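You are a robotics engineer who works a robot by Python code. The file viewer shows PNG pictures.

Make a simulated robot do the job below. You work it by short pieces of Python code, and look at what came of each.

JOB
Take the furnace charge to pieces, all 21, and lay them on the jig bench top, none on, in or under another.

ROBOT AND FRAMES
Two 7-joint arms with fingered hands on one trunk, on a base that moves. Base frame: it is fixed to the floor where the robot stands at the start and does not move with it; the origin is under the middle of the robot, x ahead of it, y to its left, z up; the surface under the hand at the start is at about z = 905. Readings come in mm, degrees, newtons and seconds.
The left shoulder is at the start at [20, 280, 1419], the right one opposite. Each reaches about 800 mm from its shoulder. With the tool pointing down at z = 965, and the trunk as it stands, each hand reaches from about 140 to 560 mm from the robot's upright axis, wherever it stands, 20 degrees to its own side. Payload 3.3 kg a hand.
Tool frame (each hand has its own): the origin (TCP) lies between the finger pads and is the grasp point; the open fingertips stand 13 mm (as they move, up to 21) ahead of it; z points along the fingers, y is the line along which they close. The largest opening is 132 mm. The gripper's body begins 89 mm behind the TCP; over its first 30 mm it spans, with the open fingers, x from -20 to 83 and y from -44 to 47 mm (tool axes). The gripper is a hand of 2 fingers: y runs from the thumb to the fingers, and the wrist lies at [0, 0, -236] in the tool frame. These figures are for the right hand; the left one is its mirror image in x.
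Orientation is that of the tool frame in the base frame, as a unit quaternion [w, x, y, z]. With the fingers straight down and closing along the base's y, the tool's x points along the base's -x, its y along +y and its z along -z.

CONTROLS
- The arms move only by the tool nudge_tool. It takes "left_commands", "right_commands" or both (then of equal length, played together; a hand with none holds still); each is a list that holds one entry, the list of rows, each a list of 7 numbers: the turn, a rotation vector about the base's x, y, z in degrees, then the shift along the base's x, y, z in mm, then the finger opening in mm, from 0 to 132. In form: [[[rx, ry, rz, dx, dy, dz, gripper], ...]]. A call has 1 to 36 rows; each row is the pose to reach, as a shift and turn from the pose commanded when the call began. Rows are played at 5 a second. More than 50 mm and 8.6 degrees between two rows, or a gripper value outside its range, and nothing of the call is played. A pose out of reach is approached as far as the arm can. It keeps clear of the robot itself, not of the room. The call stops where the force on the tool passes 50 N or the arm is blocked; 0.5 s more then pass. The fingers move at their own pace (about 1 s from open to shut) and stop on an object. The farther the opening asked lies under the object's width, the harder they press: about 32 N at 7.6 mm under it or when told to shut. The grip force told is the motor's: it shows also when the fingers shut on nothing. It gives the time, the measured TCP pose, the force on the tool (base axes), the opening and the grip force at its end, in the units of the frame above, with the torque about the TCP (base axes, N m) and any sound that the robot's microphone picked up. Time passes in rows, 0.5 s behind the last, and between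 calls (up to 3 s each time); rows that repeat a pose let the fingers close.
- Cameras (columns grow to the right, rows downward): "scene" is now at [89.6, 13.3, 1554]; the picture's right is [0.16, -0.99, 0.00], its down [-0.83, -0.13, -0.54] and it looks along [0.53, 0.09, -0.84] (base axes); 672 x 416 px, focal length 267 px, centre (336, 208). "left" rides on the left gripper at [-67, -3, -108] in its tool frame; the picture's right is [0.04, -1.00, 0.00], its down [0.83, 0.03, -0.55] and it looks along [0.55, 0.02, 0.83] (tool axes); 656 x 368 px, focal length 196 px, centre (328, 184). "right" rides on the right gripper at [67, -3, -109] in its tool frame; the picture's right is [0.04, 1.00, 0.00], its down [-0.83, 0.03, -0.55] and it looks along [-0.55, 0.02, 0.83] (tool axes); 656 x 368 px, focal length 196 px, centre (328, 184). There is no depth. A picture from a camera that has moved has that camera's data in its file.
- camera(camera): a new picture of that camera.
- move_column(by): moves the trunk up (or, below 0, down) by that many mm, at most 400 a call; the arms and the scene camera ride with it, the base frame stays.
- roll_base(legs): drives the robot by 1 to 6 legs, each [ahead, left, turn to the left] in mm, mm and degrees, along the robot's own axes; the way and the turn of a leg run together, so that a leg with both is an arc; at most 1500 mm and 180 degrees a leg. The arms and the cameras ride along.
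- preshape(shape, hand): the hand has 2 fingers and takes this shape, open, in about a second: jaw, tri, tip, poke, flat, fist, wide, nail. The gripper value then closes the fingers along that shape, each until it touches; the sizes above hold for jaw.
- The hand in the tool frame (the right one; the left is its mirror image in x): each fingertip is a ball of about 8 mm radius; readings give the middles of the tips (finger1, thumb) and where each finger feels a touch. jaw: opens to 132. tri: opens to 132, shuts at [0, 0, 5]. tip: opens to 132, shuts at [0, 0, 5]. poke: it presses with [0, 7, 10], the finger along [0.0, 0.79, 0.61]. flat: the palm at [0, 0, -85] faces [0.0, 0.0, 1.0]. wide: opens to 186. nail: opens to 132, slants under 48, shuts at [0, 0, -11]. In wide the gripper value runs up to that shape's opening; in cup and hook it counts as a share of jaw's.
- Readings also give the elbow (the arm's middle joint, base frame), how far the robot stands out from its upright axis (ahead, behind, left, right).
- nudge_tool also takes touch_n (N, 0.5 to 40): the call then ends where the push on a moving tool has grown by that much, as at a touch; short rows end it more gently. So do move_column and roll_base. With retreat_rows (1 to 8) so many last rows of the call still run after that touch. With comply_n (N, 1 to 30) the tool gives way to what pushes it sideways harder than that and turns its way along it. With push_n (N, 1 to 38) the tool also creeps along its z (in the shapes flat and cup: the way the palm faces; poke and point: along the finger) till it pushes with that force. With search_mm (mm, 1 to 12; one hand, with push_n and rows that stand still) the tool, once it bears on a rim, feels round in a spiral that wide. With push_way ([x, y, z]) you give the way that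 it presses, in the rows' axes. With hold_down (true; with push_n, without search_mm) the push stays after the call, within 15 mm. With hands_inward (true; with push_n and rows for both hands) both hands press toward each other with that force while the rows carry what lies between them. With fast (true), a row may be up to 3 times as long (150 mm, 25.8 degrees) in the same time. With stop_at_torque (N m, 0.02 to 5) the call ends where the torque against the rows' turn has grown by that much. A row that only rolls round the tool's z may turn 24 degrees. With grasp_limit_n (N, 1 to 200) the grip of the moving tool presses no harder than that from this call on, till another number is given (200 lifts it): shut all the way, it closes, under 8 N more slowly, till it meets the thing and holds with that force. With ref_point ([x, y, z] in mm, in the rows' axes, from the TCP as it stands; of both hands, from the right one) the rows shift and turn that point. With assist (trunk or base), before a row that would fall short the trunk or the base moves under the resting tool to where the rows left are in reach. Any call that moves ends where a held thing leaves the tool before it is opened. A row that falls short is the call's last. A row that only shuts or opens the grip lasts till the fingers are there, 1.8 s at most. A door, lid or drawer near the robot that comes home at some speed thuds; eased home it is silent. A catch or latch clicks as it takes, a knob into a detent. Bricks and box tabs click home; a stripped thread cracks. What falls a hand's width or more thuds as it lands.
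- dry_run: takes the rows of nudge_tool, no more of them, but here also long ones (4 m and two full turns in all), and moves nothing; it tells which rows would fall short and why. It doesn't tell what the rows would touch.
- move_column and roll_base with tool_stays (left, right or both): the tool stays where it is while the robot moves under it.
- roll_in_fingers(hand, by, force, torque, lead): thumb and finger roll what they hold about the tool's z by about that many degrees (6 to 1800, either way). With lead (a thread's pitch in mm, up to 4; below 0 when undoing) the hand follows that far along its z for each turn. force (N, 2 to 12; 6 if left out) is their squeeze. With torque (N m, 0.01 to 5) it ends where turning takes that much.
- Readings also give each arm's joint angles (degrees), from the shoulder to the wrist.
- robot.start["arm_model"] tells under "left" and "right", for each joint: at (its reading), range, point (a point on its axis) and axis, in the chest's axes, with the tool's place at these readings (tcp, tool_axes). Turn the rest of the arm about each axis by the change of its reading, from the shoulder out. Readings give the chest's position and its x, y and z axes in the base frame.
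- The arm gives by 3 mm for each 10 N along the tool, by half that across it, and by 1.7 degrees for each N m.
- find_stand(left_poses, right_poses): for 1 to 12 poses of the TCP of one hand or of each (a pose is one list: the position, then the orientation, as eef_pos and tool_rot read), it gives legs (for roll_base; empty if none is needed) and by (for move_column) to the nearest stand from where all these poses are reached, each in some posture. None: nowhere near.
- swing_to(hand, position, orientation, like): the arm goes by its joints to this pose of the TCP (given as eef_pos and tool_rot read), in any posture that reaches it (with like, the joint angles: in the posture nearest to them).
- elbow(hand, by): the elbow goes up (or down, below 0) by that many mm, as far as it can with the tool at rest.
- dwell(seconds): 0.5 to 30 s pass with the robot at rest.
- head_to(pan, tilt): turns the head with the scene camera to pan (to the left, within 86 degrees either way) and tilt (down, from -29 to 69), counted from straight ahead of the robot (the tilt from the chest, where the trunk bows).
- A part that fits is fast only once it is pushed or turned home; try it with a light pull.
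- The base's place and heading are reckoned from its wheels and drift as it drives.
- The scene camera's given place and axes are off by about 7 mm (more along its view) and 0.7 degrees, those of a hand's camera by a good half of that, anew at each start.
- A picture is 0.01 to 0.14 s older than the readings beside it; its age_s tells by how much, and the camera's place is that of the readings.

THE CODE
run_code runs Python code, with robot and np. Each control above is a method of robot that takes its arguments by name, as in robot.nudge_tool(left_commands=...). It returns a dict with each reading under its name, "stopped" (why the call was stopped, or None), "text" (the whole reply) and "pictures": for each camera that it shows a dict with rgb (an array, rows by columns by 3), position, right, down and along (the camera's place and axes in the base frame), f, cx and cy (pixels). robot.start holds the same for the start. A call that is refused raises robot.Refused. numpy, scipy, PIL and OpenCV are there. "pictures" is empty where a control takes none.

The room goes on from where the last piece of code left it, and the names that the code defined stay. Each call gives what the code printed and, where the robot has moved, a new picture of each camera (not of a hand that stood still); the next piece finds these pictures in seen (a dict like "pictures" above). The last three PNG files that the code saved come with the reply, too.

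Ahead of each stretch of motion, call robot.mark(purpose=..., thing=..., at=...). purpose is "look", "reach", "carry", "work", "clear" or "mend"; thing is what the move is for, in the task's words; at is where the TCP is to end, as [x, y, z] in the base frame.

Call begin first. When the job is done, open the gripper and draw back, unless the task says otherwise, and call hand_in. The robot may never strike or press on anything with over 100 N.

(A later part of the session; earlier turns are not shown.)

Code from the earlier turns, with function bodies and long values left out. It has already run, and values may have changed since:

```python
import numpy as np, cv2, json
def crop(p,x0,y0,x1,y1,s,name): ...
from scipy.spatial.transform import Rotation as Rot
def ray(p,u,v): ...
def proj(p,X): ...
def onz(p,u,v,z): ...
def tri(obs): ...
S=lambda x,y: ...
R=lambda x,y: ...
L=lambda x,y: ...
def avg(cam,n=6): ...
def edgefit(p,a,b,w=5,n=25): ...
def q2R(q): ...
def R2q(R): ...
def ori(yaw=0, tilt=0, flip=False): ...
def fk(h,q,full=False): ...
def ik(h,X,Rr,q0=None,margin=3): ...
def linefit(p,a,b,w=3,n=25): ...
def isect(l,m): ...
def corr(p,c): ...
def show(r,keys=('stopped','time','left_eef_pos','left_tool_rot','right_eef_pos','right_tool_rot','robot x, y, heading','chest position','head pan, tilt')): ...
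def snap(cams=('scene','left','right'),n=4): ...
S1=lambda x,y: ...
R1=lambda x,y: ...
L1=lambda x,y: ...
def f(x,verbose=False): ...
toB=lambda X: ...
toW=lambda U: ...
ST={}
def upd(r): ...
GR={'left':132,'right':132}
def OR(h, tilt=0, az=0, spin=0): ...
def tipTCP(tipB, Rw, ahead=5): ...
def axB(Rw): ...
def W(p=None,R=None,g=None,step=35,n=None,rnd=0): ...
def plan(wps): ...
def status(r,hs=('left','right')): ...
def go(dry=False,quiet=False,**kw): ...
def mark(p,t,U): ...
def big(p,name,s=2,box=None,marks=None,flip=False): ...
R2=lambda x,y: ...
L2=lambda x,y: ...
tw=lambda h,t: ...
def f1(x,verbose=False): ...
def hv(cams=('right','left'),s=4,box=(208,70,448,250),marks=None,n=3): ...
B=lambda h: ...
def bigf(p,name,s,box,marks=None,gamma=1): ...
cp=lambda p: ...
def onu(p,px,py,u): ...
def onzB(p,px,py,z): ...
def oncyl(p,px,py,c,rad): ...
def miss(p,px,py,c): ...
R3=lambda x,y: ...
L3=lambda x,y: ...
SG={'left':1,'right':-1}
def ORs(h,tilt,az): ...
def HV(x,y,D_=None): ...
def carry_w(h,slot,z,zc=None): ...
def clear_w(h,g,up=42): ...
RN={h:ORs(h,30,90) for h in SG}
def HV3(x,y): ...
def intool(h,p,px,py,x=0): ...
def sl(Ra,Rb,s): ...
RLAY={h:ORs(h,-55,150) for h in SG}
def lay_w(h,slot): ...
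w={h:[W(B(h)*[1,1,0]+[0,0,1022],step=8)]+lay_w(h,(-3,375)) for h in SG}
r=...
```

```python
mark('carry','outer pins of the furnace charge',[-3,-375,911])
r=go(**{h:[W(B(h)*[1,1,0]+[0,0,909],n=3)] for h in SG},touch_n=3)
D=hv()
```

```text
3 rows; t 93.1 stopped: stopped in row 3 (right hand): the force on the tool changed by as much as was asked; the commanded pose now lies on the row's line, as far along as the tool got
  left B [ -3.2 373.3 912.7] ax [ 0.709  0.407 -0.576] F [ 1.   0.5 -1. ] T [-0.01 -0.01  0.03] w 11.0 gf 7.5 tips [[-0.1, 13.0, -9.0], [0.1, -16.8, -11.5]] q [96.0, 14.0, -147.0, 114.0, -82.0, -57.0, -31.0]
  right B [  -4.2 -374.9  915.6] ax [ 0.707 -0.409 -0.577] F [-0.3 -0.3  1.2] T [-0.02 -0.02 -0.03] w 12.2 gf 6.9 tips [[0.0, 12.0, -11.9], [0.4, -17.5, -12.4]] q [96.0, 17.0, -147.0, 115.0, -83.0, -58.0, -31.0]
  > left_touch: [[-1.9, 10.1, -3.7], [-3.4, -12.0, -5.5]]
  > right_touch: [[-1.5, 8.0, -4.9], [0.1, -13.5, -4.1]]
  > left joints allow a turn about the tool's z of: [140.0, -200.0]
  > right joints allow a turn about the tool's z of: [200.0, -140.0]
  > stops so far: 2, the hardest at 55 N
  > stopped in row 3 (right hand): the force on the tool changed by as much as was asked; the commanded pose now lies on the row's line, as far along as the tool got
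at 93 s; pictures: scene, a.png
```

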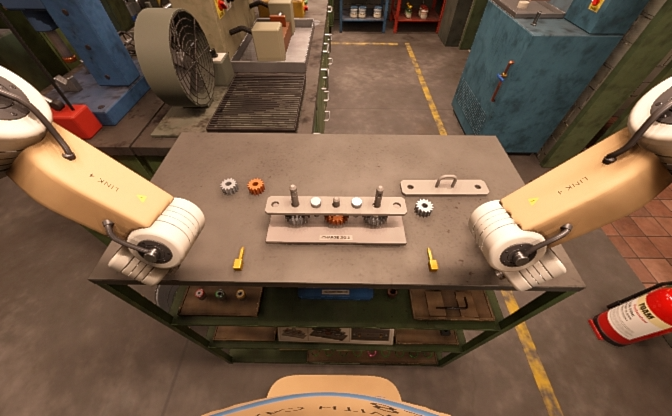

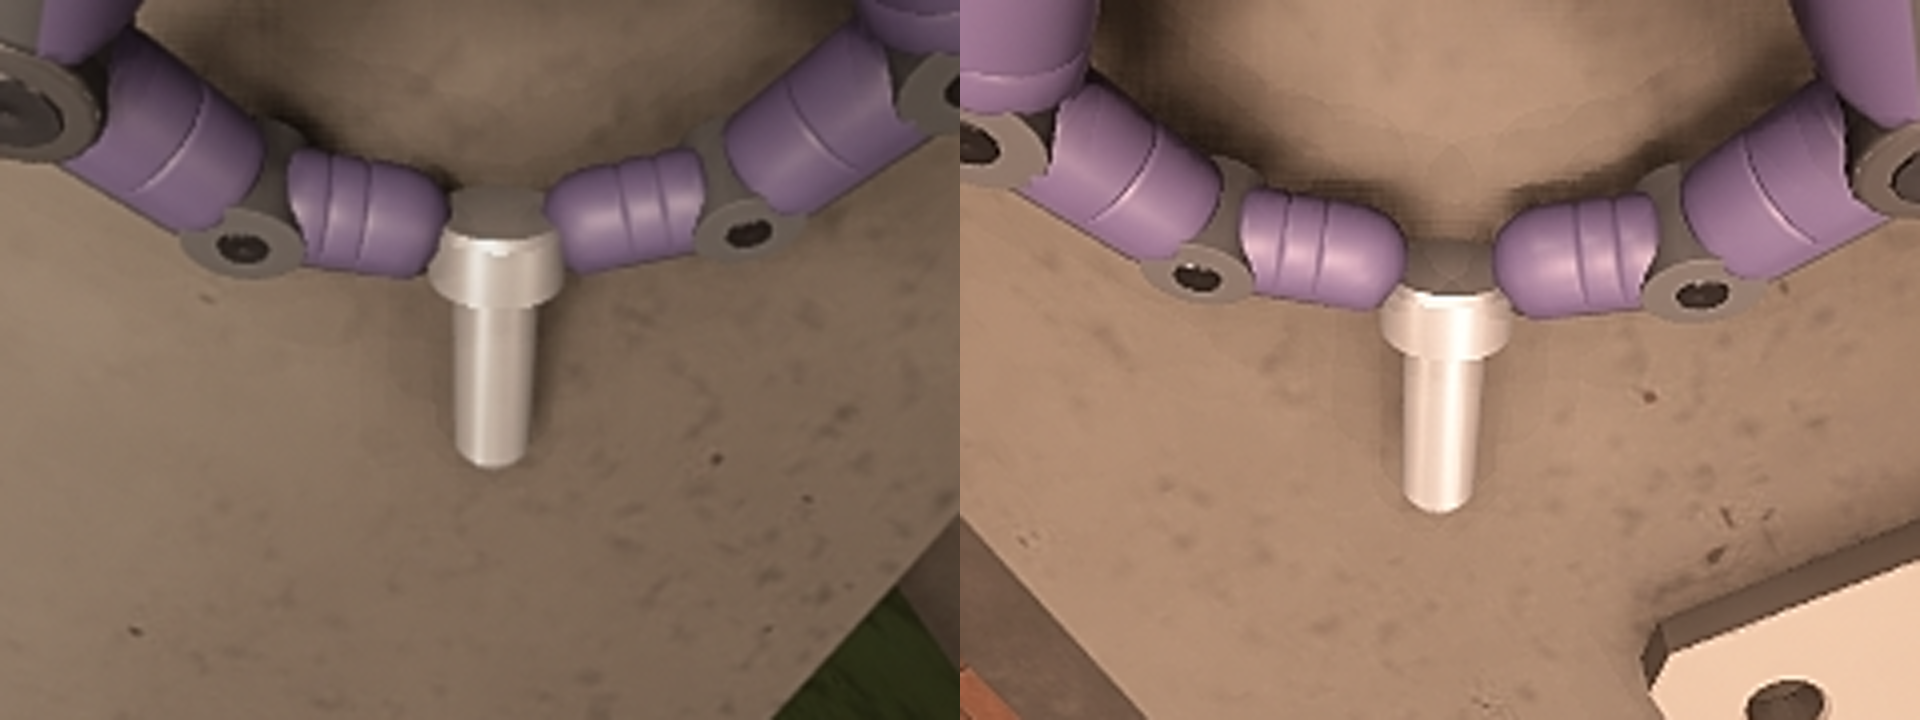

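```python
mark('clear','outer pins of the furnace charge',B('right')+[-20,10,45])
r=go(left=[W(B('left')+[0,0,-1],n=1),W(g=20,n=1),W(g=31,n=2)],right=[W(n=1),W(g=20,n=1),W(g=31,n=2)])
D=hv()
```

```text
4 rows; t 94.9 stopped: None
  left B [ -3.2 373.6 911.9] ax [ 0.709  0.407 -0.576] F [0.6 0.7 0.1] T [ 0.03  0.03 -0.04] w 29.0 gf 0.1 tips [[0.4, 24.2, -9.4], [-0.3, -24.2, -11.3]] q [96.0, 15.0, -147.0, 114.0, -82.0, -57.0, -31.0]
  right B [  -3.  -374.5  914.3] ax [ 0.706 -0.411 -0.577] F [0.3 0.4 0. ] T [ 0.05 -0.04  0.02] w 29.4 gf 0.2 tips [[0.4, 23.6, -10.6], [0.2, -23.8, -12.2]] q [96.0, 17.0, -147.0, 115.0, -83.0, -58.0, -31.0]
  > left_mean force: [0.21, -0.09, -0.21]
  > right_mean force: [-0.11, -0.38, 0.03]
  > left joints allow a turn about the tool's z of: [140.0, -200.0]
  > right joints allow a turn about the tool's z of: [200.0, -140.0]
  > stops so far: 2, the hardest at 55 N
at 95 s; pictures: scene, right, left, a.png
```

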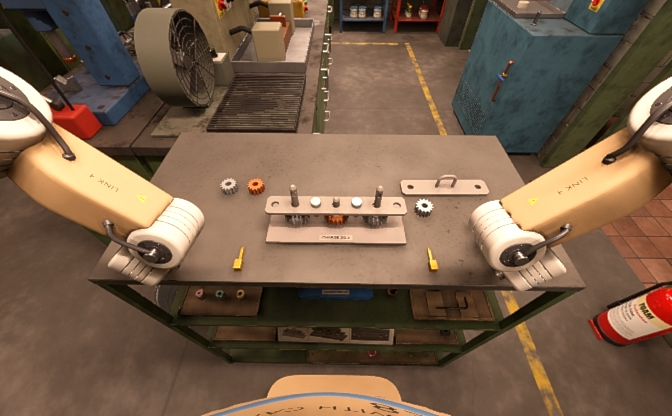

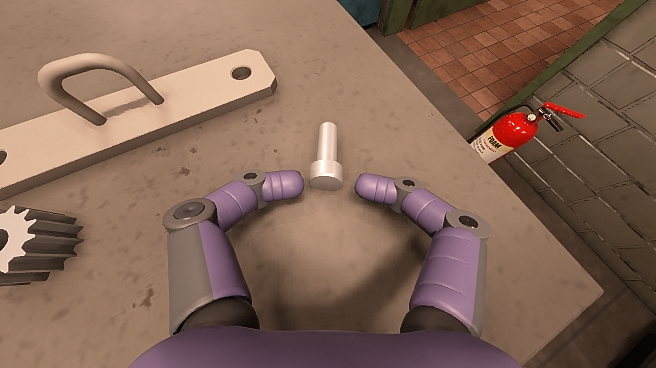

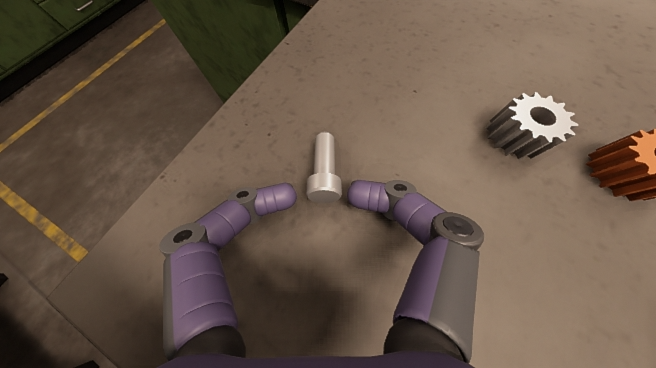

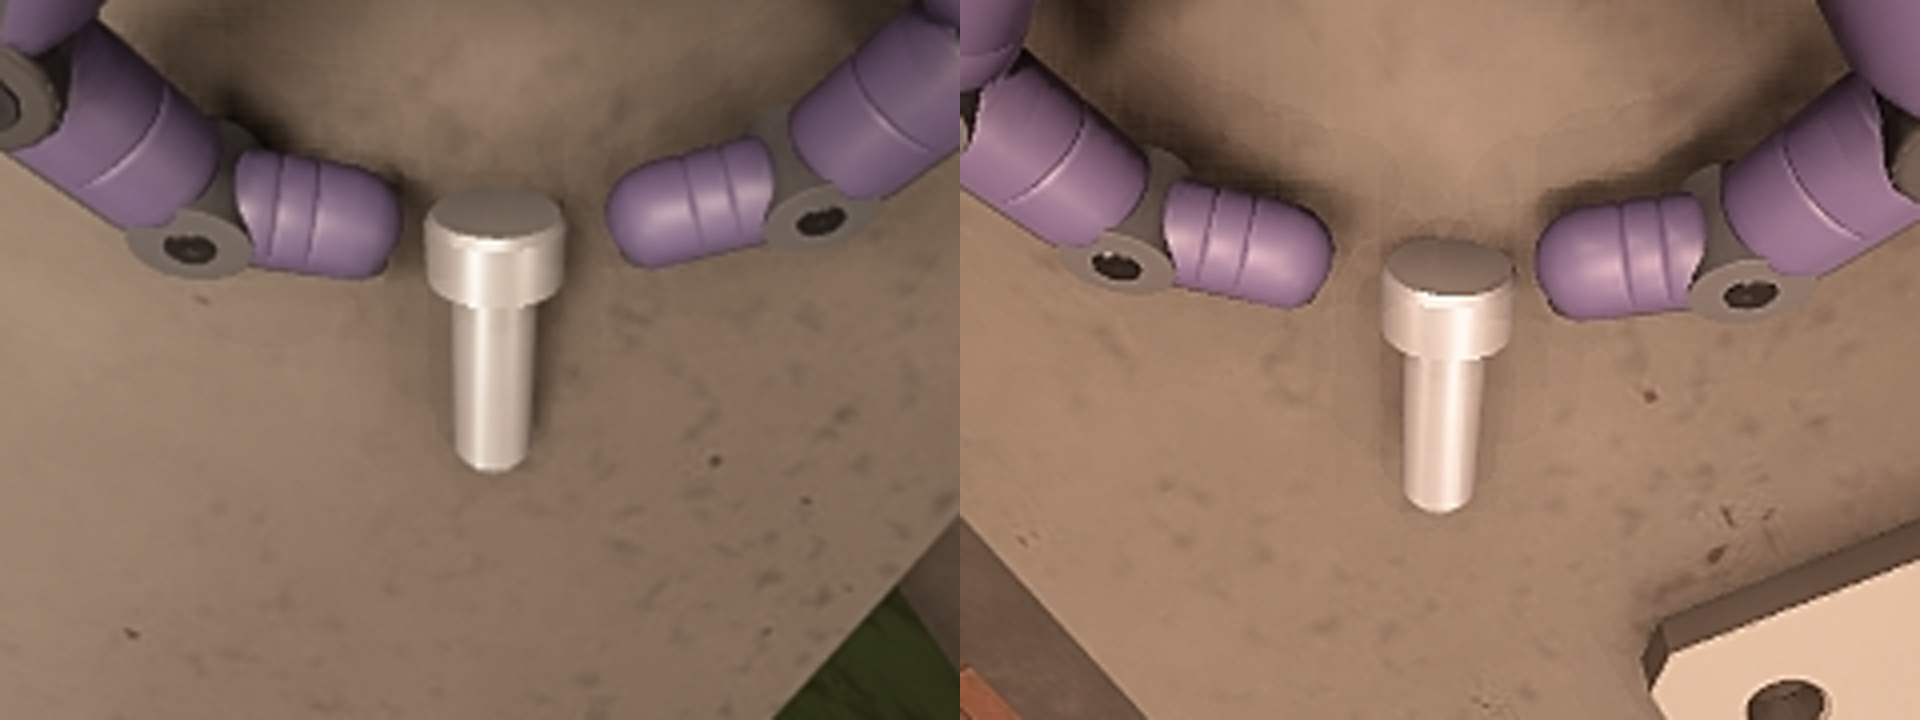

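```python
mark('clear','outer pins of the furnace charge',B('right')+[-12,7,35])
r=go(**{h:[W(B(h)-axB(ST[h]['R'])*15+[0,0,28],g=32,step=14)] for h in SG},quiet=True);assert not r['stopped']
G={'left':np.array([-2,37.8,972.5]),'right':np.array([-2,-37.6,972.5])}
w={h:[W([-15,260*SG[h],1020],sl(RN[h],RLAY[h],.55),rnd=1),W([-5,125*SG[h],1065],sl(RN[h],RLAY[h],.1),rnd=1),W(G[h]-axB(RN[h])*60,RN[h],rnd=1,step=30),W(G[h]+[0,0,5]-axB(RN[h])*8,step=18),W(G[h]+[0,0,4],n=1)] for h in SG}
r=go(dry=True,**w)
if 'every row' in r['text']:
    mark('reach','inner pins of the furnace charge',G['right'])
    r=go(**w)
D=hv()
```

```text
19 rows; every row is in reach
left fingertips at the last pose, as now bent (base frame): [[471.0, 104.0, 985.0], [517.0, 118.0, 986.0]]
right fingertips at the last pose, as now bent (base frame): [[495.0, 21.0, 986.0], [541.0, 34.0, 987.0]]
19 rows; t 100.0 stopped: None
  left B [ -3.9  36.1 977. ] ax [-0.005 -0.499 -0.867] F [ 0.2  0.4 -0.1] T [ 0.01 -0.    0.01] w 29.3 gf 0.0 tips [[0.4, 24.2, -9.4], [-0.3, -24.2, -11.3]] q [95.0, 16.0, -102.0, 78.0, -53.0, 19.0, -22.0]
  right B [ -3.9 -37.6 976.1] ax [-0.004  0.5   -0.866] F [ 0.7 -0.1  0.3] T [ 0.02  0.   -0.01] w 31.7 gf 0.1 tips [[-1.0, 24.2, -11.6], [0.0, -24.5, -11.5]] q [96.0, 18.0, -104.0, 80.0, -51.0, 20.0, -21.0]
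  > left joints allow a turn about the tool's z of: [180.0, -210.0]
  > right joints allow a turn about the tool's z of: [210.0, -170.0]
  > stops so far: 2, the hardest at 55 N
at 100 s; pictures: scene, right, left, a.png
```

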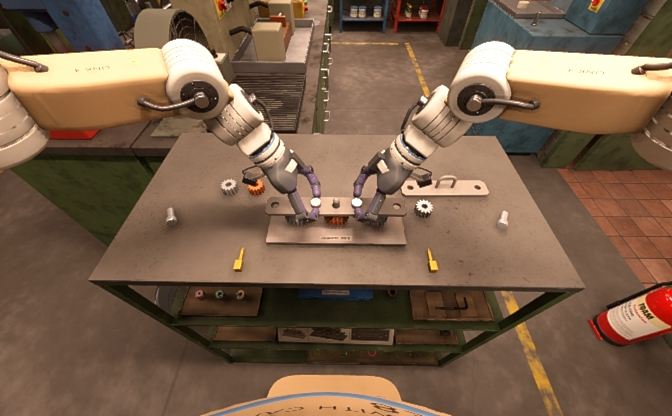

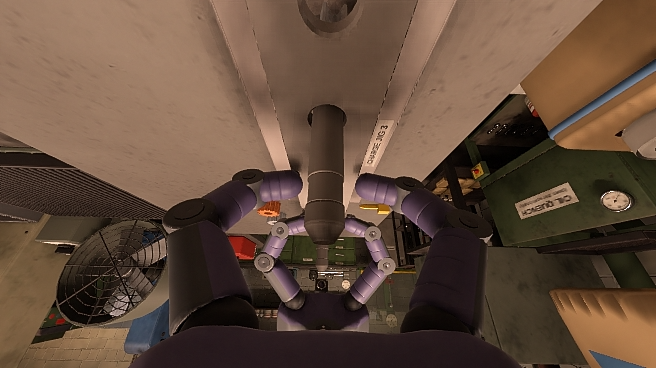

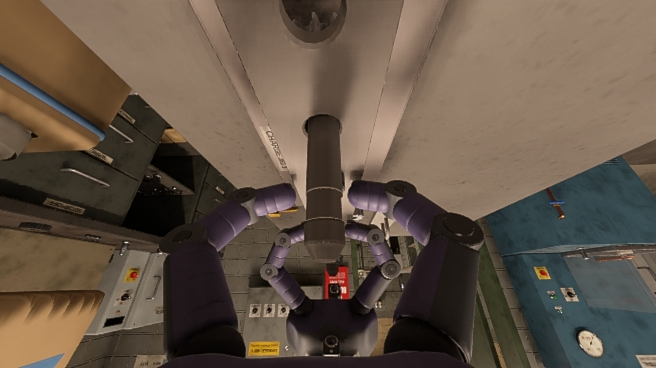

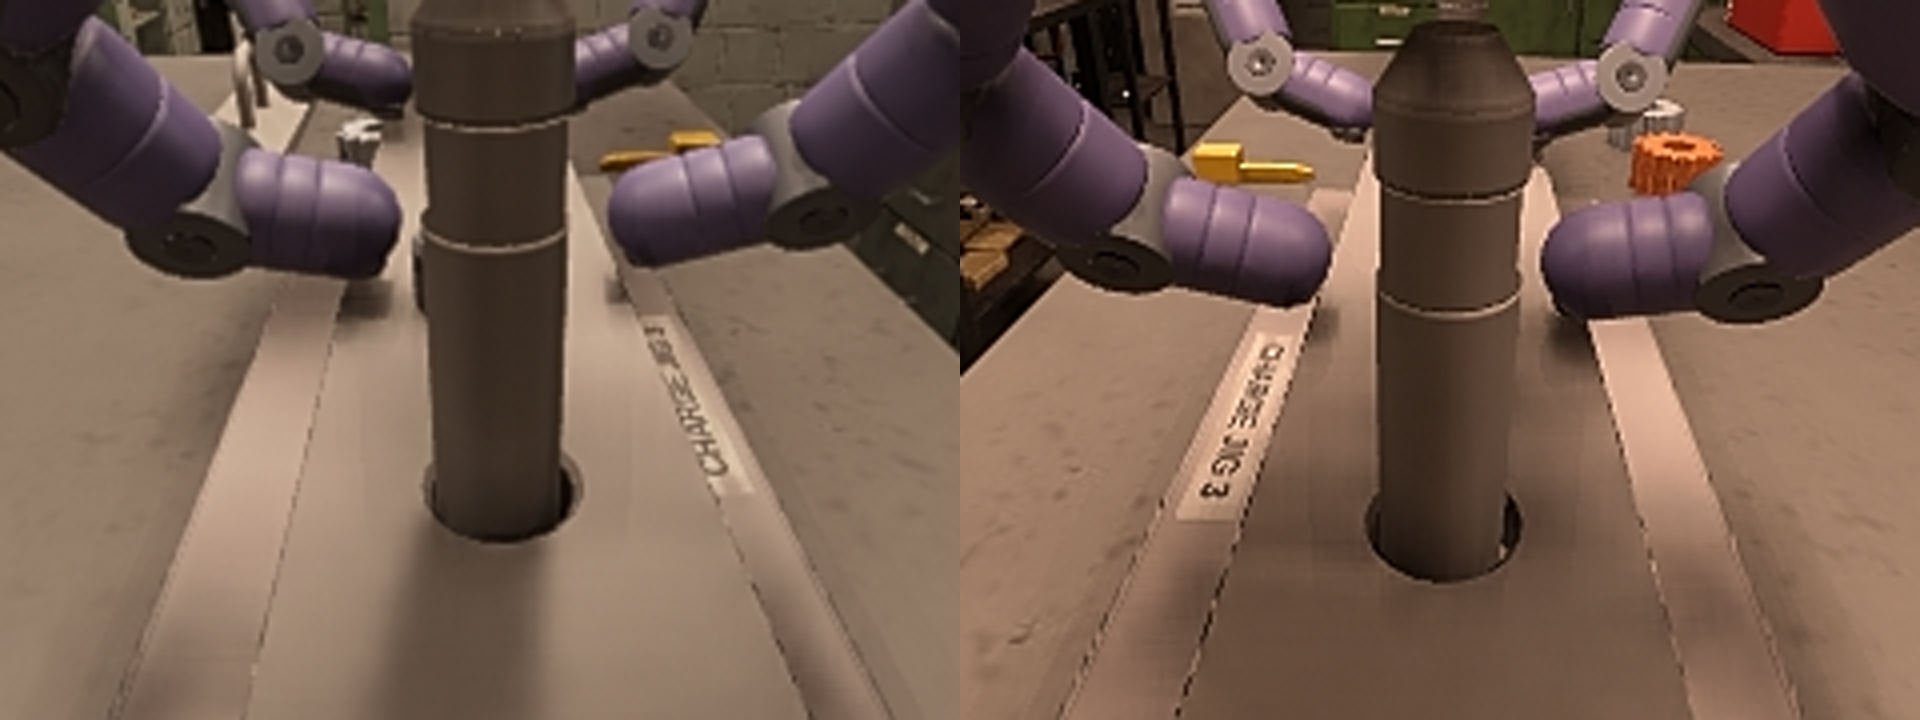

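```python
mark('reach','inner pins of the furnace charge',[-2,-37.8,972.5])
r=go(left=[W([-1.0,38,976],n=1),W(n=4)],right=[W([-2.2,-37.8,975.5],n=1),W(n=4)],push_n=3,push_way=[0,0,-1])
if not r['stopped'] and all(B(h)[2]<974.2 for h in SG):
    r=go(**{h:[W(g=0),W(n=5)] for h in SG},push_n=3,push_way=[0,0,-1],grasp_limit_n=7)
D=hv()
bigf(snap(('scene',))['scene'],'c.png',9,(256,170,416,250))
```

```text
5 rows; t 101.5 stopped: None
  left B [ -1.6  37.3 972.7] ax [-0.005 -0.499 -0.867] F [-0.9 -0.9  2.3] T [ 0.04 -0.01  0.02] w 29.8 gf 0.0 tips [[0.4, 24.0, -11.2], [0.0, -23.7, -12.1]] q [94.0, 16.0, -102.0, 77.0, -52.0, 19.0, -23.0]
  right B [-9.000e-01 -3.950e+01  9.719e+02] ax [-0.003  0.502 -0.865] F [0.  0.5 7.4] T [-0.   -0.07  0.03] w 32.3 gf 0.0 tips [[-1.0, 24.2, -11.6], [-0.5, -23.8, -12.6]] q [95.0, 17.0, -104.0, 79.0, -51.0, 20.0, -22.0]
  > left_mean force: [0.1, -0.04, 1.63]
  > right_mean force: [0.13, 0.08, 1.43]
  > left joints allow a turn about the tool's z of: [180.0, -210.0]
  > right joints allow a turn about the tool's z of: [210.0, -170.0]
  > stops so far: 2, the hardest at 55 N
6 rows; t 103.2 stopped: None
  left B [-9.000e-01  3.860e+01  9.723e+02] ax [-0.004 -0.499 -0.866] F [-0.1  2.   1.2] T [-0.01  0.    0.01] w 14.9 gf 6.7 tips [[-0.5, 13.3, -11.1], [-1.2, -16.0, -11.0]] q [95.0, 16.0, -102.0, 77.0, -52.0, 19.0, -23.0]
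  right B [ -1.7 -39.3 972.4] ax [-0.002  0.499 -0.867] F [-0.7 -2.1  0.9] T [ 0.07 -0.03 -0.01] w 15.4 gf 5.6 tips [[-0.2, 13.5, -11.1], [0.1, -17.3, -12.1]] q [95.0, 18.0, -104.0, 79.0, -51.0, 20.0, -22.0]
  > left_mean force: [-0.44, 1.62, 3.75]
  > left_touch: [[-1.5, 9.5, -5.4], [-0.3, -11.5, -5.0]]
  > right_mean force: [0.51, -1.19, 3.59]
  > right_touch: [[-2.4, 9.7, -4.9], [-0.7, -12.4, -5.0]]
  > left joints allow a turn about the tool's z of: [180.0, -210.0]
  > right joints allow a turn about the tool's z of: [210.0, -170.0]
  > stops so far: 2, the hardest at 55 N
at 103 s; pictures: scene, right, left, a.png, c.png
```

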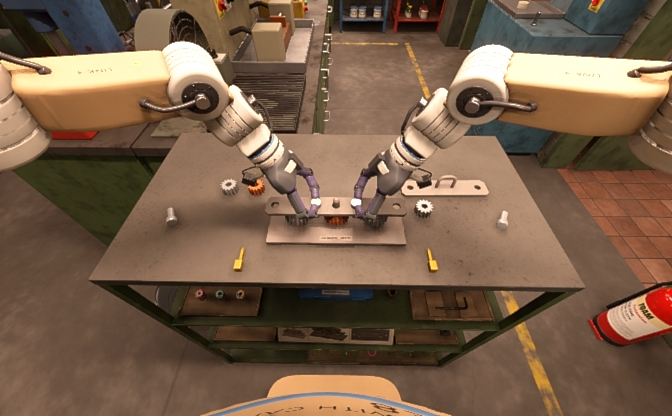

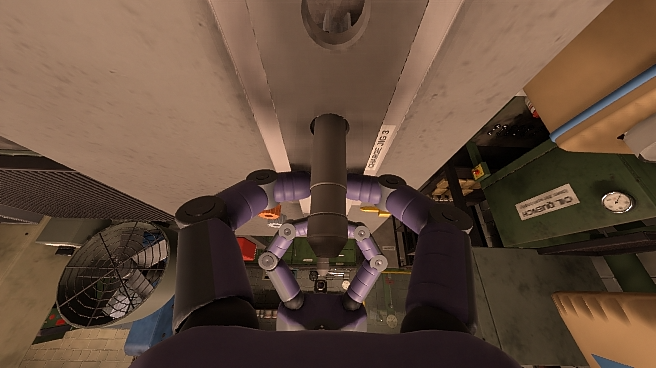

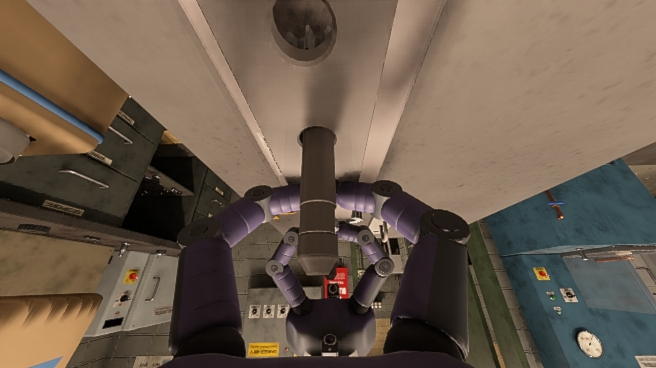

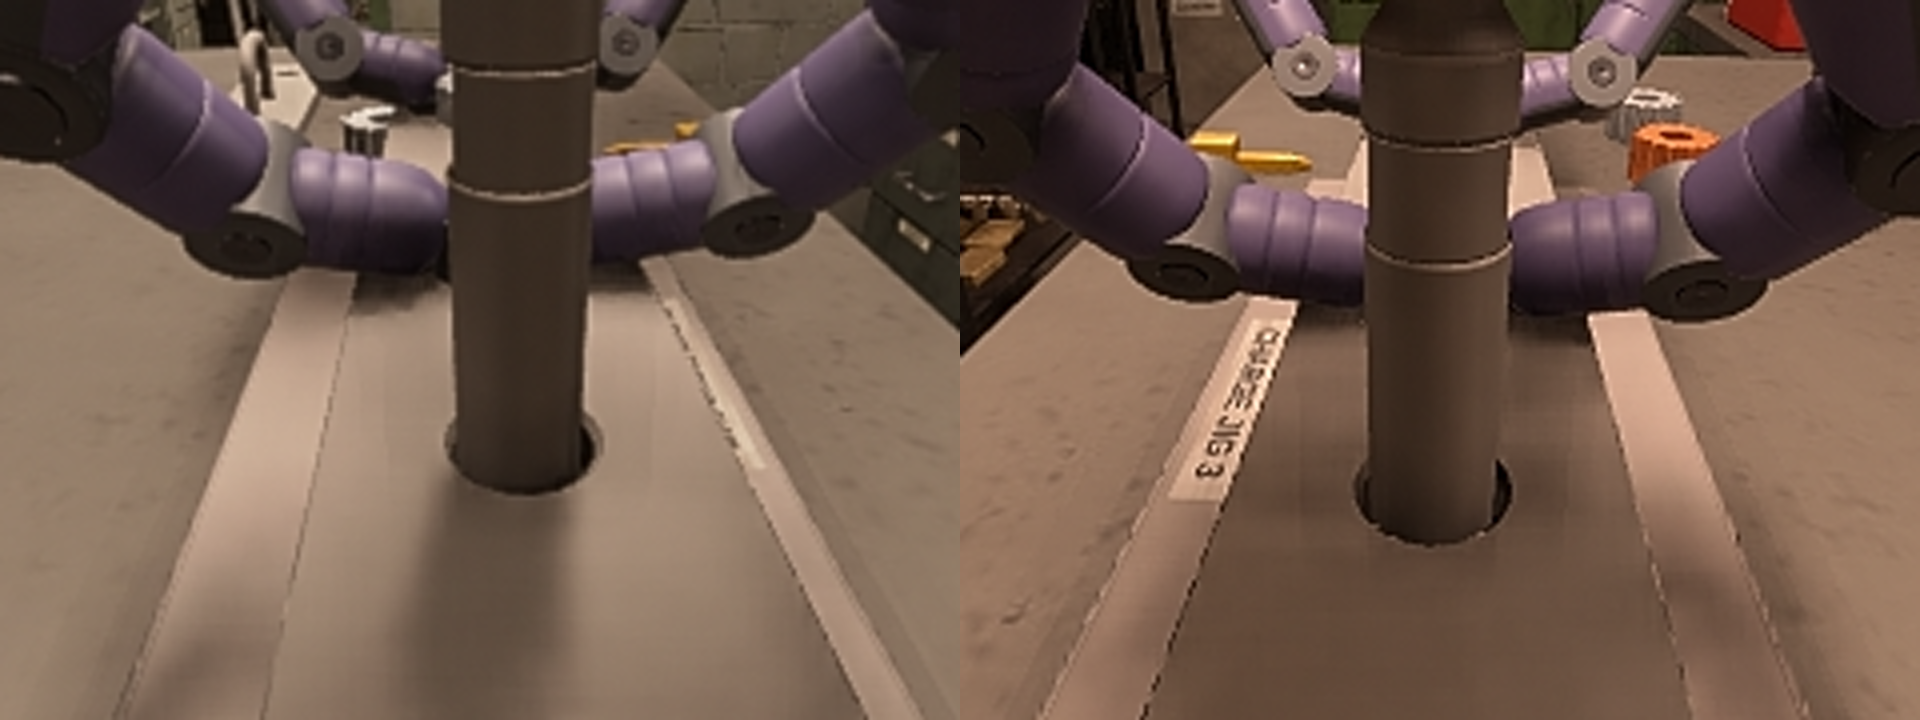

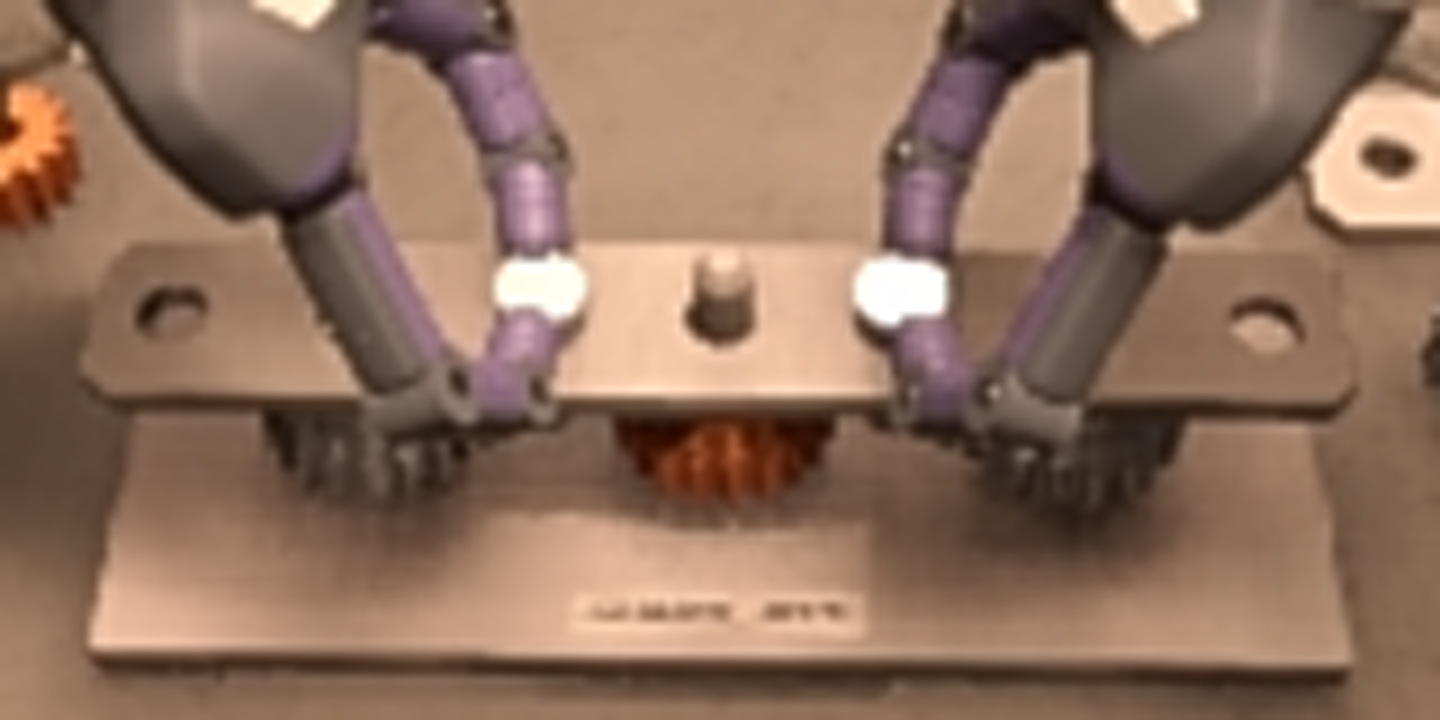

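```python
mark('carry','inner pins of the furnace charge',[12,-312,915])
r=go(**{h:[W(B(h)*[1,1,0]+[0,0,995],step=6)] for h in SG})
ok=not r['stopped'] and all(10.5<ST[h]['w']<17 for h in SG)
def lay2(h,slot):
    s=SG[h];a=np.array([-8,215*s]);b=np.array([slot[0],slot[1]*s])
    return [W(B(h)*[1,1,0]+[0,0,1020],step=9),W([-14,52*s,1062],step=22,rnd=1),W([-20,110*s,1072],step=28,rnd=1),W([-12,185*s,1030],step=30,rnd=1),W(np.r_[a,998],sl(RN[h],RLAY[h],.1),step=30,rnd=1),W(np.r_[a+(b-a)*.55,960],sl(RN[h],RLAY[h],.5),rnd=1),W(np.r_[a+(b-a)*.9,936],sl(RN[h],RLAY[h],.85),rnd=1),W(np.r_[b,919],RLAY[h],step=10)]
w={h:lay2(h,(12,312)) for h in SG}
r=go(dry=True,**w)
if ok and 'every row' in r['text']:
    r=go(**w)
    if not r['stopped']: r=go(**{h:[W(B(h)*[1,1,0]+[0,0,910],n=4)] for h in SG},touch_n=3)
D=hv()
```

```text
4 rows; t 104.5 stopped: None
  left B [ -2.   36.1 996.3] ax [-0.004 -0.499 -0.867] F [-0.5  0.5 -0.5] T [0.01 0.01 0.  ] w 11.8 gf 6.9 tips [[-0.5, 12.3, -10.8], [-1.2, -16.0, -11.0]] q [97.0, 16.0, -101.0, 78.0, -54.0, 21.0, -21.0]
  right B [ -1.1 -39.2 995. ] ax [-0.002  0.501 -0.865] F [-0.4  0.2 -1.4] T [0.03 0.02 0.01] w 12.3 gf 7.1 tips [[-1.0, 13.4, -10.8], [0.3, -15.9, -10.6]] q [98.0, 18.0, -102.0, 80.0, -53.0, 21.0, -21.0]
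  > left_touch: [[-1.2, 10.3, -5.8], [-2.9, -11.9, -3.6]]
  > right_touch: [[0.1, 9.0, -4.5], [-0.4, -12.1, -4.5]]
  > left joints allow a turn about the tool's z of: [180.0, -210.0]
  > right joints allow a turn about the tool's z of: [210.0, -180.0]
  > stops so far: 2, the hardest at 55 N
26 rows; every row is in reach
left fingertips at the last pose, as now bent (base frame): [[415.0, 378.0, 924.0], [436.0, 358.0, 924.0]]
right fingertips at the last pose, as now bent (base frame): [[598.0, -234.0, 925.0], [605.0, -206.0, 925.0]]
26 rows; t 110.2 stopped: stopped in row 26 (left hand): the held thing left the tool; the commanded pose is now the measured one
  left B [  9.9 309.2 924.7] ax [ 0.65   0.389 -0.653] F [-0.1  0.8 -0.8] T [-0.01  0.   -0.01] w 0.0 gf 3.4 tips [[-0.5, 6.2, -9.5], [0.0, -6.9, -11.3]] q [99.0, 9.0, -138.0, 110.0, -80.0, -43.0, -35.0]
  right B [   8.2 -307.1  924.8] ax [ 0.649 -0.388 -0.654] F [-1.   0.4  0.4] T [-0.01 -0.03  0.01] w 11.8 gf 7.3 tips [[0.0, 12.3, -11.1], [0.3, -15.9, -10.6]] q [99.0, 10.0, -138.0, 111.0, -81.0, -44.0, -34.0]
  > right_touch: [[-0.4, 8.8, -4.9], [-2.7, -11.9, -5.3]]
  > left joints allow a turn about the tool's z of: [140.0, -210.0]
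  > right joints allow a turn about the tool's z of: [210.0, -140.0]
  > stops so far: 2, the hardest at 55 N
  > stopped in row 26 (left hand): the held thing left the tool; the commanded pose is now the measured one
at 111 s; pictures: scene, right, left, a.png
```

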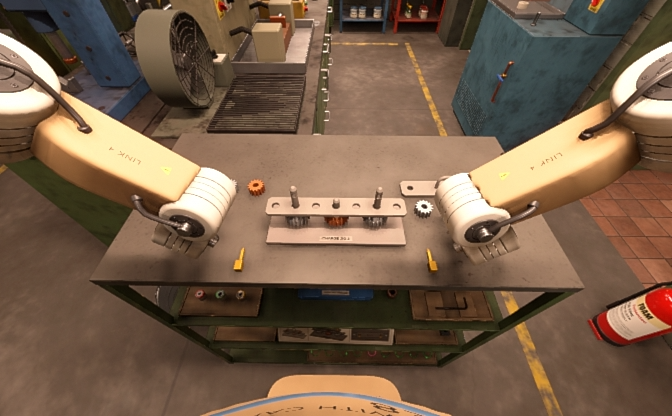

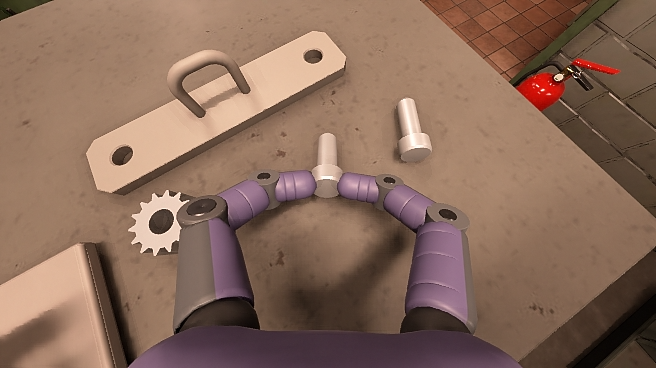

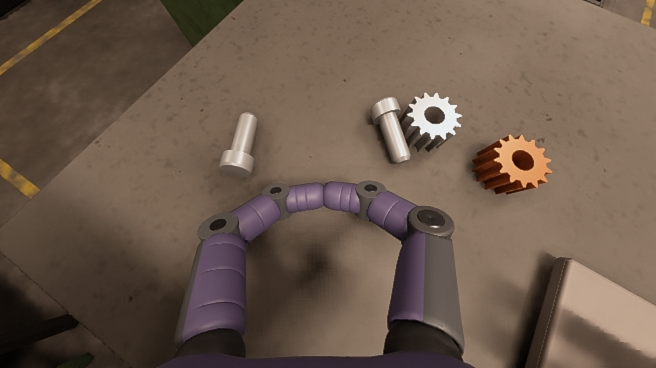

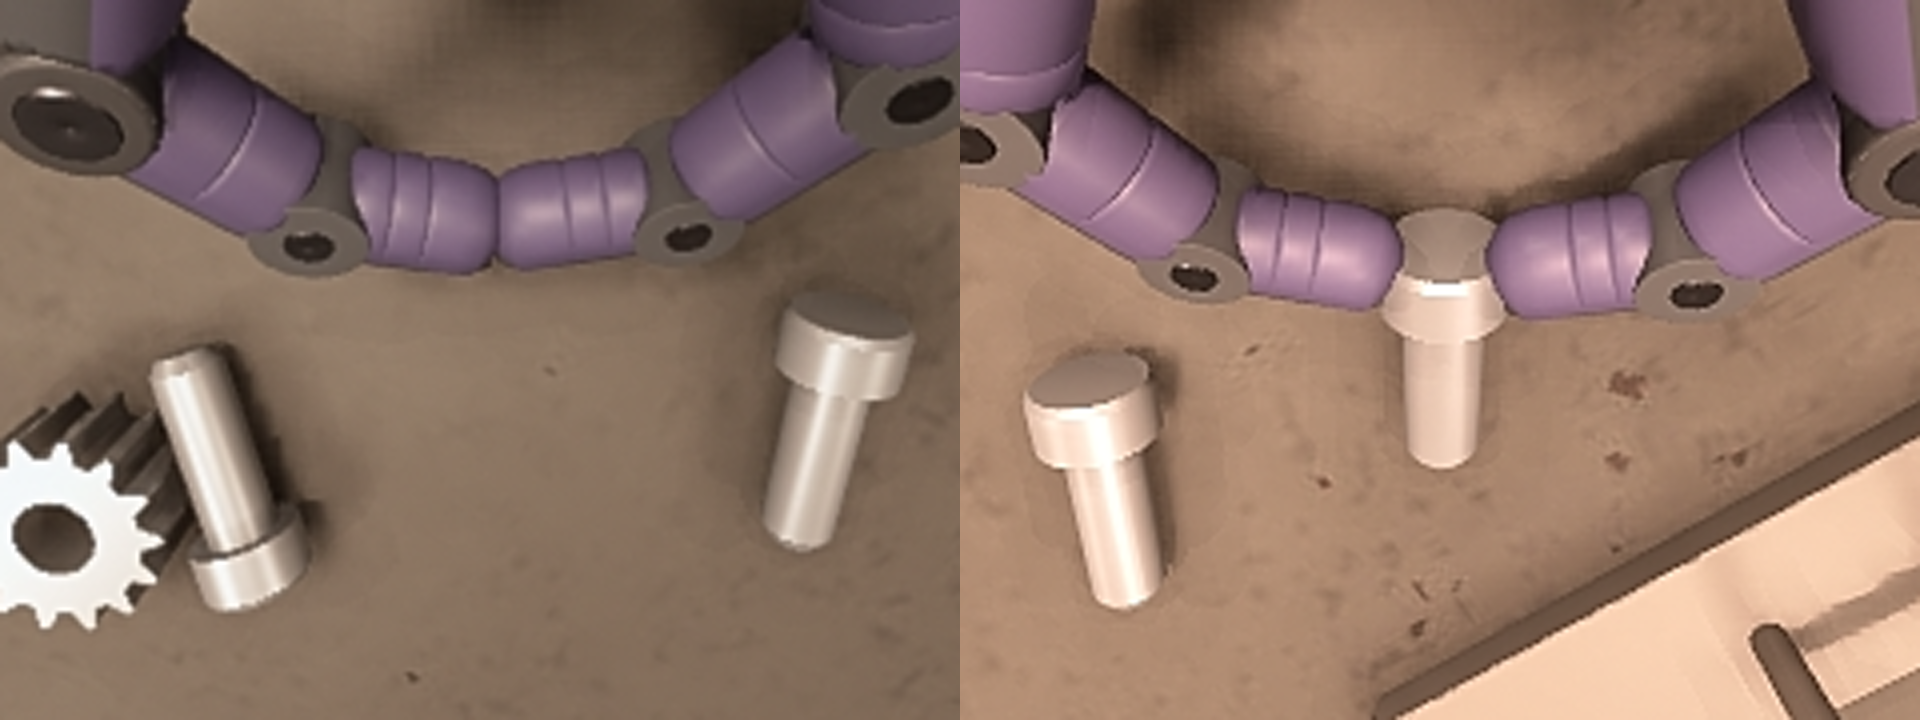

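```python
mark('carry','inner pins of the furnace charge',[10,-310,913])
r=go(right=[W([9,-309,919],RLAY['right'],n=2),W([9,-309,909],step=3)],touch_n=3)
D=hv(('right',))
P7=snap(('left','scene'))
big(P7['left'],'b.png',8,(350,75,490,185))
```

```text
6 rows; t 113.0 stopped: stopped in row 6 (right hand): the force on the tool changed by as much as was asked; the commanded pose now lies on the row's line, as far along as the tool got
  right B [  11.  -309.4  915.8] ax [ 0.708 -0.406 -0.577] F [ 1.4  0.7 -0.6] T [0.02 0.02 0.02] w 11.9 gf 6.9 tips [[0.0, 12.3, -11.1], [0.3, -15.9, -10.6]] q [98.0, 2.0, -146.0, 111.0, -84.0, -46.0, -24.0]
  > right_touch: [[0.1, 8.5, -5.1], [-2.4, -12.2, -5.3]]
  > right joints allow a turn about the tool's z of: [190.0, -140.0]
  > stops so far: 2, the hardest at 55 N
  > stopped in row 6 (right hand): the force on the tool changed by as much as was asked; the commanded pose now lies on the row's line, as far along as the tool got
at 113 s; pictures: scene, right, a.png, b.png
```

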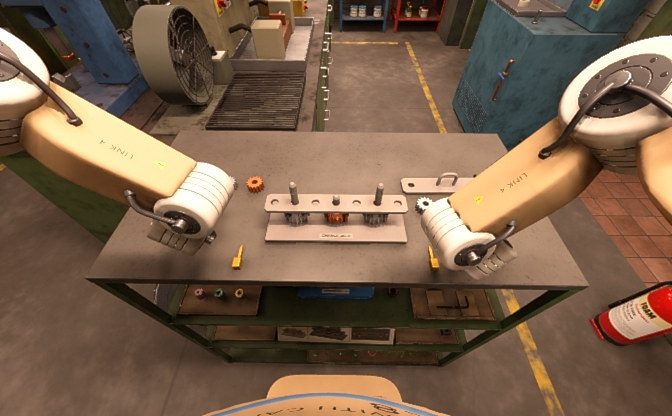

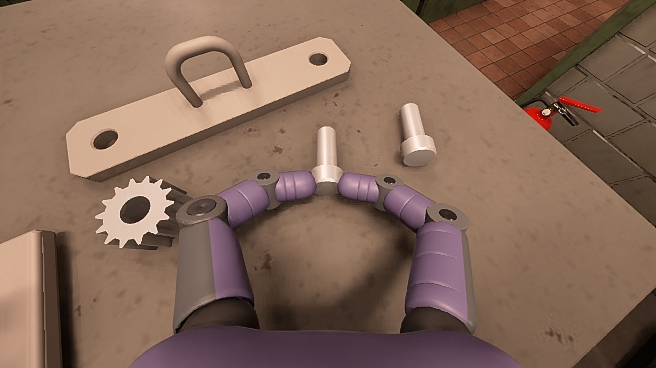

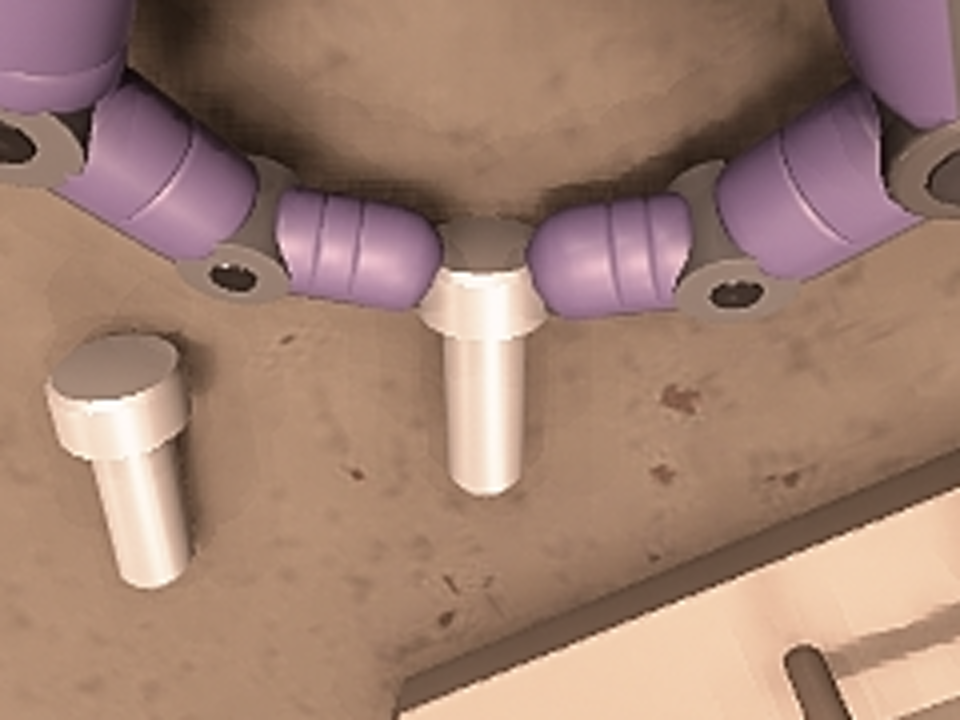

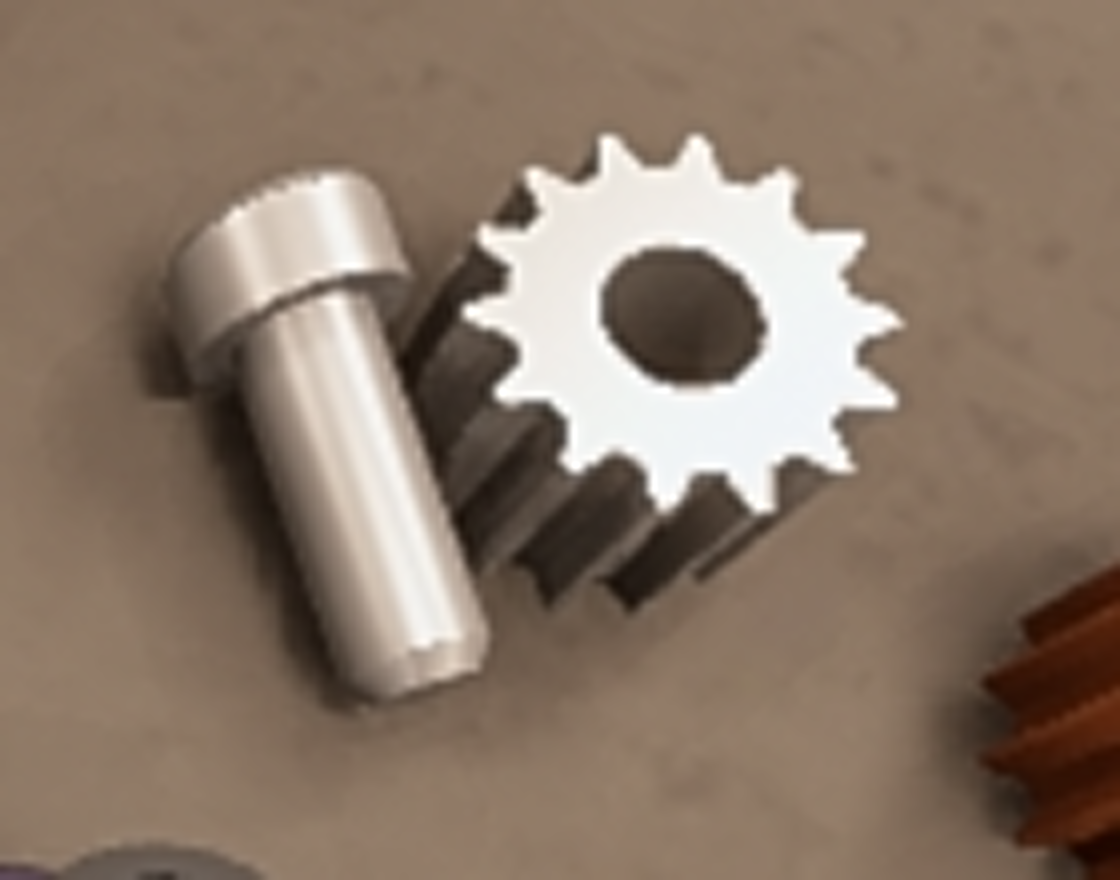

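```python
Q=lambda x,y:(P7['left'],350+x/8,75+y/8)
TZm=906.7  # bench height in the camera model
pc=onzB(*Q(683,316),TZm+22.5);hd=onzB(*Q(290,285),TZm+10.5);en=onzB(*Q(425,665),TZm+7)
ax=(en-hd)[:2];Lp=np.linalg.norm(ax);ax/=Lp;e=(pc-hd)[:2]
print(pc,hd,en,Lp,'along',e@ax,'across',ax[0]*e[1]-ax[1]*e[0], 'tooth r',np.linalg.norm((onzB(*Q(903,320),TZm+22.5)-onzB(*Q(463,312),TZm+22.5))[:2])/2)
print('other pin',onzB(P7['left'],237,163,TZm+10.5),onzB(P7['left'],247,118,TZm+7),'copper',onzB(P7['left'],522,160,TZm+22.5))
print(ST['last']['chest position'])
```

```text
[100.8 267.  929.2] [ 94.  300.1 917.2] [ 66.  269.8 913.7] 41.25639344392576 along 19.694644445941773 across 27.458532010068133 tooth r 20.374493858744067
other pin [ -5.1 372.6 917.2] [ 29.9 392.5 913.7] copper [ 99.7 201.4 929.2]
[78.0, -55.1, 1250.2]
at 113 s; pictures: none, as the robot has not moved
```

```python
mark('clear','inner pins of the furnace charge',B('right')+[-12,7,35])
r=go(right=[W(B('right')+[0,0,-2],n=1),W(g=20,n=1),W(g=31,n=2)]);assert not r['stopped']
D=hv(('right',))
r=go(left=[W(B('left')-axB(ST['left']['R'])*15+[0,0,25],g=20,n=3)],right=[W(B('right')-axB(ST['right']['R'])*15+[0,0,30],g=32,n=3)],quiet=True);assert not r['stopped']
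GT={h:tipTCP([-2,122*SG[h],969.5],RN[h],4.5) for h in SG}
w={h:[W([-8,235*SG[h],1005],sl(RN[h],RLAY[h],.5),rnd=1),W(GT[h]-axB(RN[h])*60,RN[h],60)] for h in SG}
r=go(dry=True,**w)
if 'every row' in r['text']:
    mark('reach','tray of the furnace charge',GT['right'])
    r=go(**w)
    for h in SG:
        r=upd(robot.preshape(shape='jaw',hand=h));GR[h]=132
    status(r)
D2=hv(s=3,box=(168,40,488,280))
```

```text
4 rows; t 114.8 stopped: None
  right B [  10.4 -309.9  914.5] ax [ 0.708 -0.406 -0.577] F [ 0.3  0.6 -0.1] T [-0.01  0.   -0.01] w 28.9 gf 0.1 tips [[0.6, 23.8, -11.1], [0.3, -23.5, -12.4]] q [98.0, 2.0, -146.0, 111.0, -84.0, -46.0, -24.0]
  > left_mean force: [0.15, -0.02, -0.01]
  > right_mean force: [0.21, 0.11, -0.08]
  > right joints allow a turn about the tool's z of: [190.0, -140.0]
  > stops so far: 2, the hardest at 55 N
14 rows; every row is in reach
left fingertips at the last pose, as now bent (base frame): [[444.0, 217.0, 1035.0], [480.0, 229.0, 1035.0]]
right fingertips at the last pose, as now bent (base frame): [[532.0, -90.0, 1034.0], [578.0, -76.0, 1035.0]]
14 rows; t 119.9 stopped: None
  left B [  -2.2  153.3 1025.2] ax [-0.003 -0.498 -0.867] F [-1.3  0.2 -0.1] T [0.01 0.03 0.01] w 58.3 gf 0.0 tips [[0.4, 37.5, -2.8], [-0.5, -38.3, -4.2]] q [105.0, 33.0, -106.0, 86.0, -57.0, 30.0, -29.0]
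  right B [  -2.5 -155.7 1026.3] ax [ 0.001  0.497 -0.868] F [-0.2  0.9  1.1] T [-0.01 -0.03 -0.03] w 59.8 gf 0.1 tips [[-0.3, 37.8, -2.8], [-0.2, -38.4, -3.2]] q [108.0, 35.0, -110.0, 88.0, -53.0, 31.0, -27.0]
  > left joints allow a turn about the tool's z of: [160.0, -210.0]
  > right joints allow a turn about the tool's z of: [210.0, -160.0]
  > stops so far: 2, the hardest at 55 N
t 121.7 stopped: None
  left B [  -2.4  153.2 1025.5] ax [-0.003 -0.498 -0.867] F [-0.1  0.2 -0.5] T [0.02 0.01 0.03] w 130.7 gf 0.1 tips [[0.1, 74.5, 4.5], [0.6, -74.6, 3.6]] q [105.0, 33.0, -106.0, 86.0, -57.0, 29.0, -28.0]
  right B [  -2.3 -156.  1026. ] ax [-0.     0.496 -0.868] F [-0.7  0.2 -0.2] T [ 0.01 -0.01  0.01] w 124.2 gf 0.1 tips [[0.3, 72.6, 5.1], [0.1, -71.8, 5.0]] q [108.0, 35.0, -110.0, 88.0, -53.0, 31.0, -27.0]
  > stops so far: 2, the hardest at 55 N
at 122 s; pictures: scene, right, left, a.png
```

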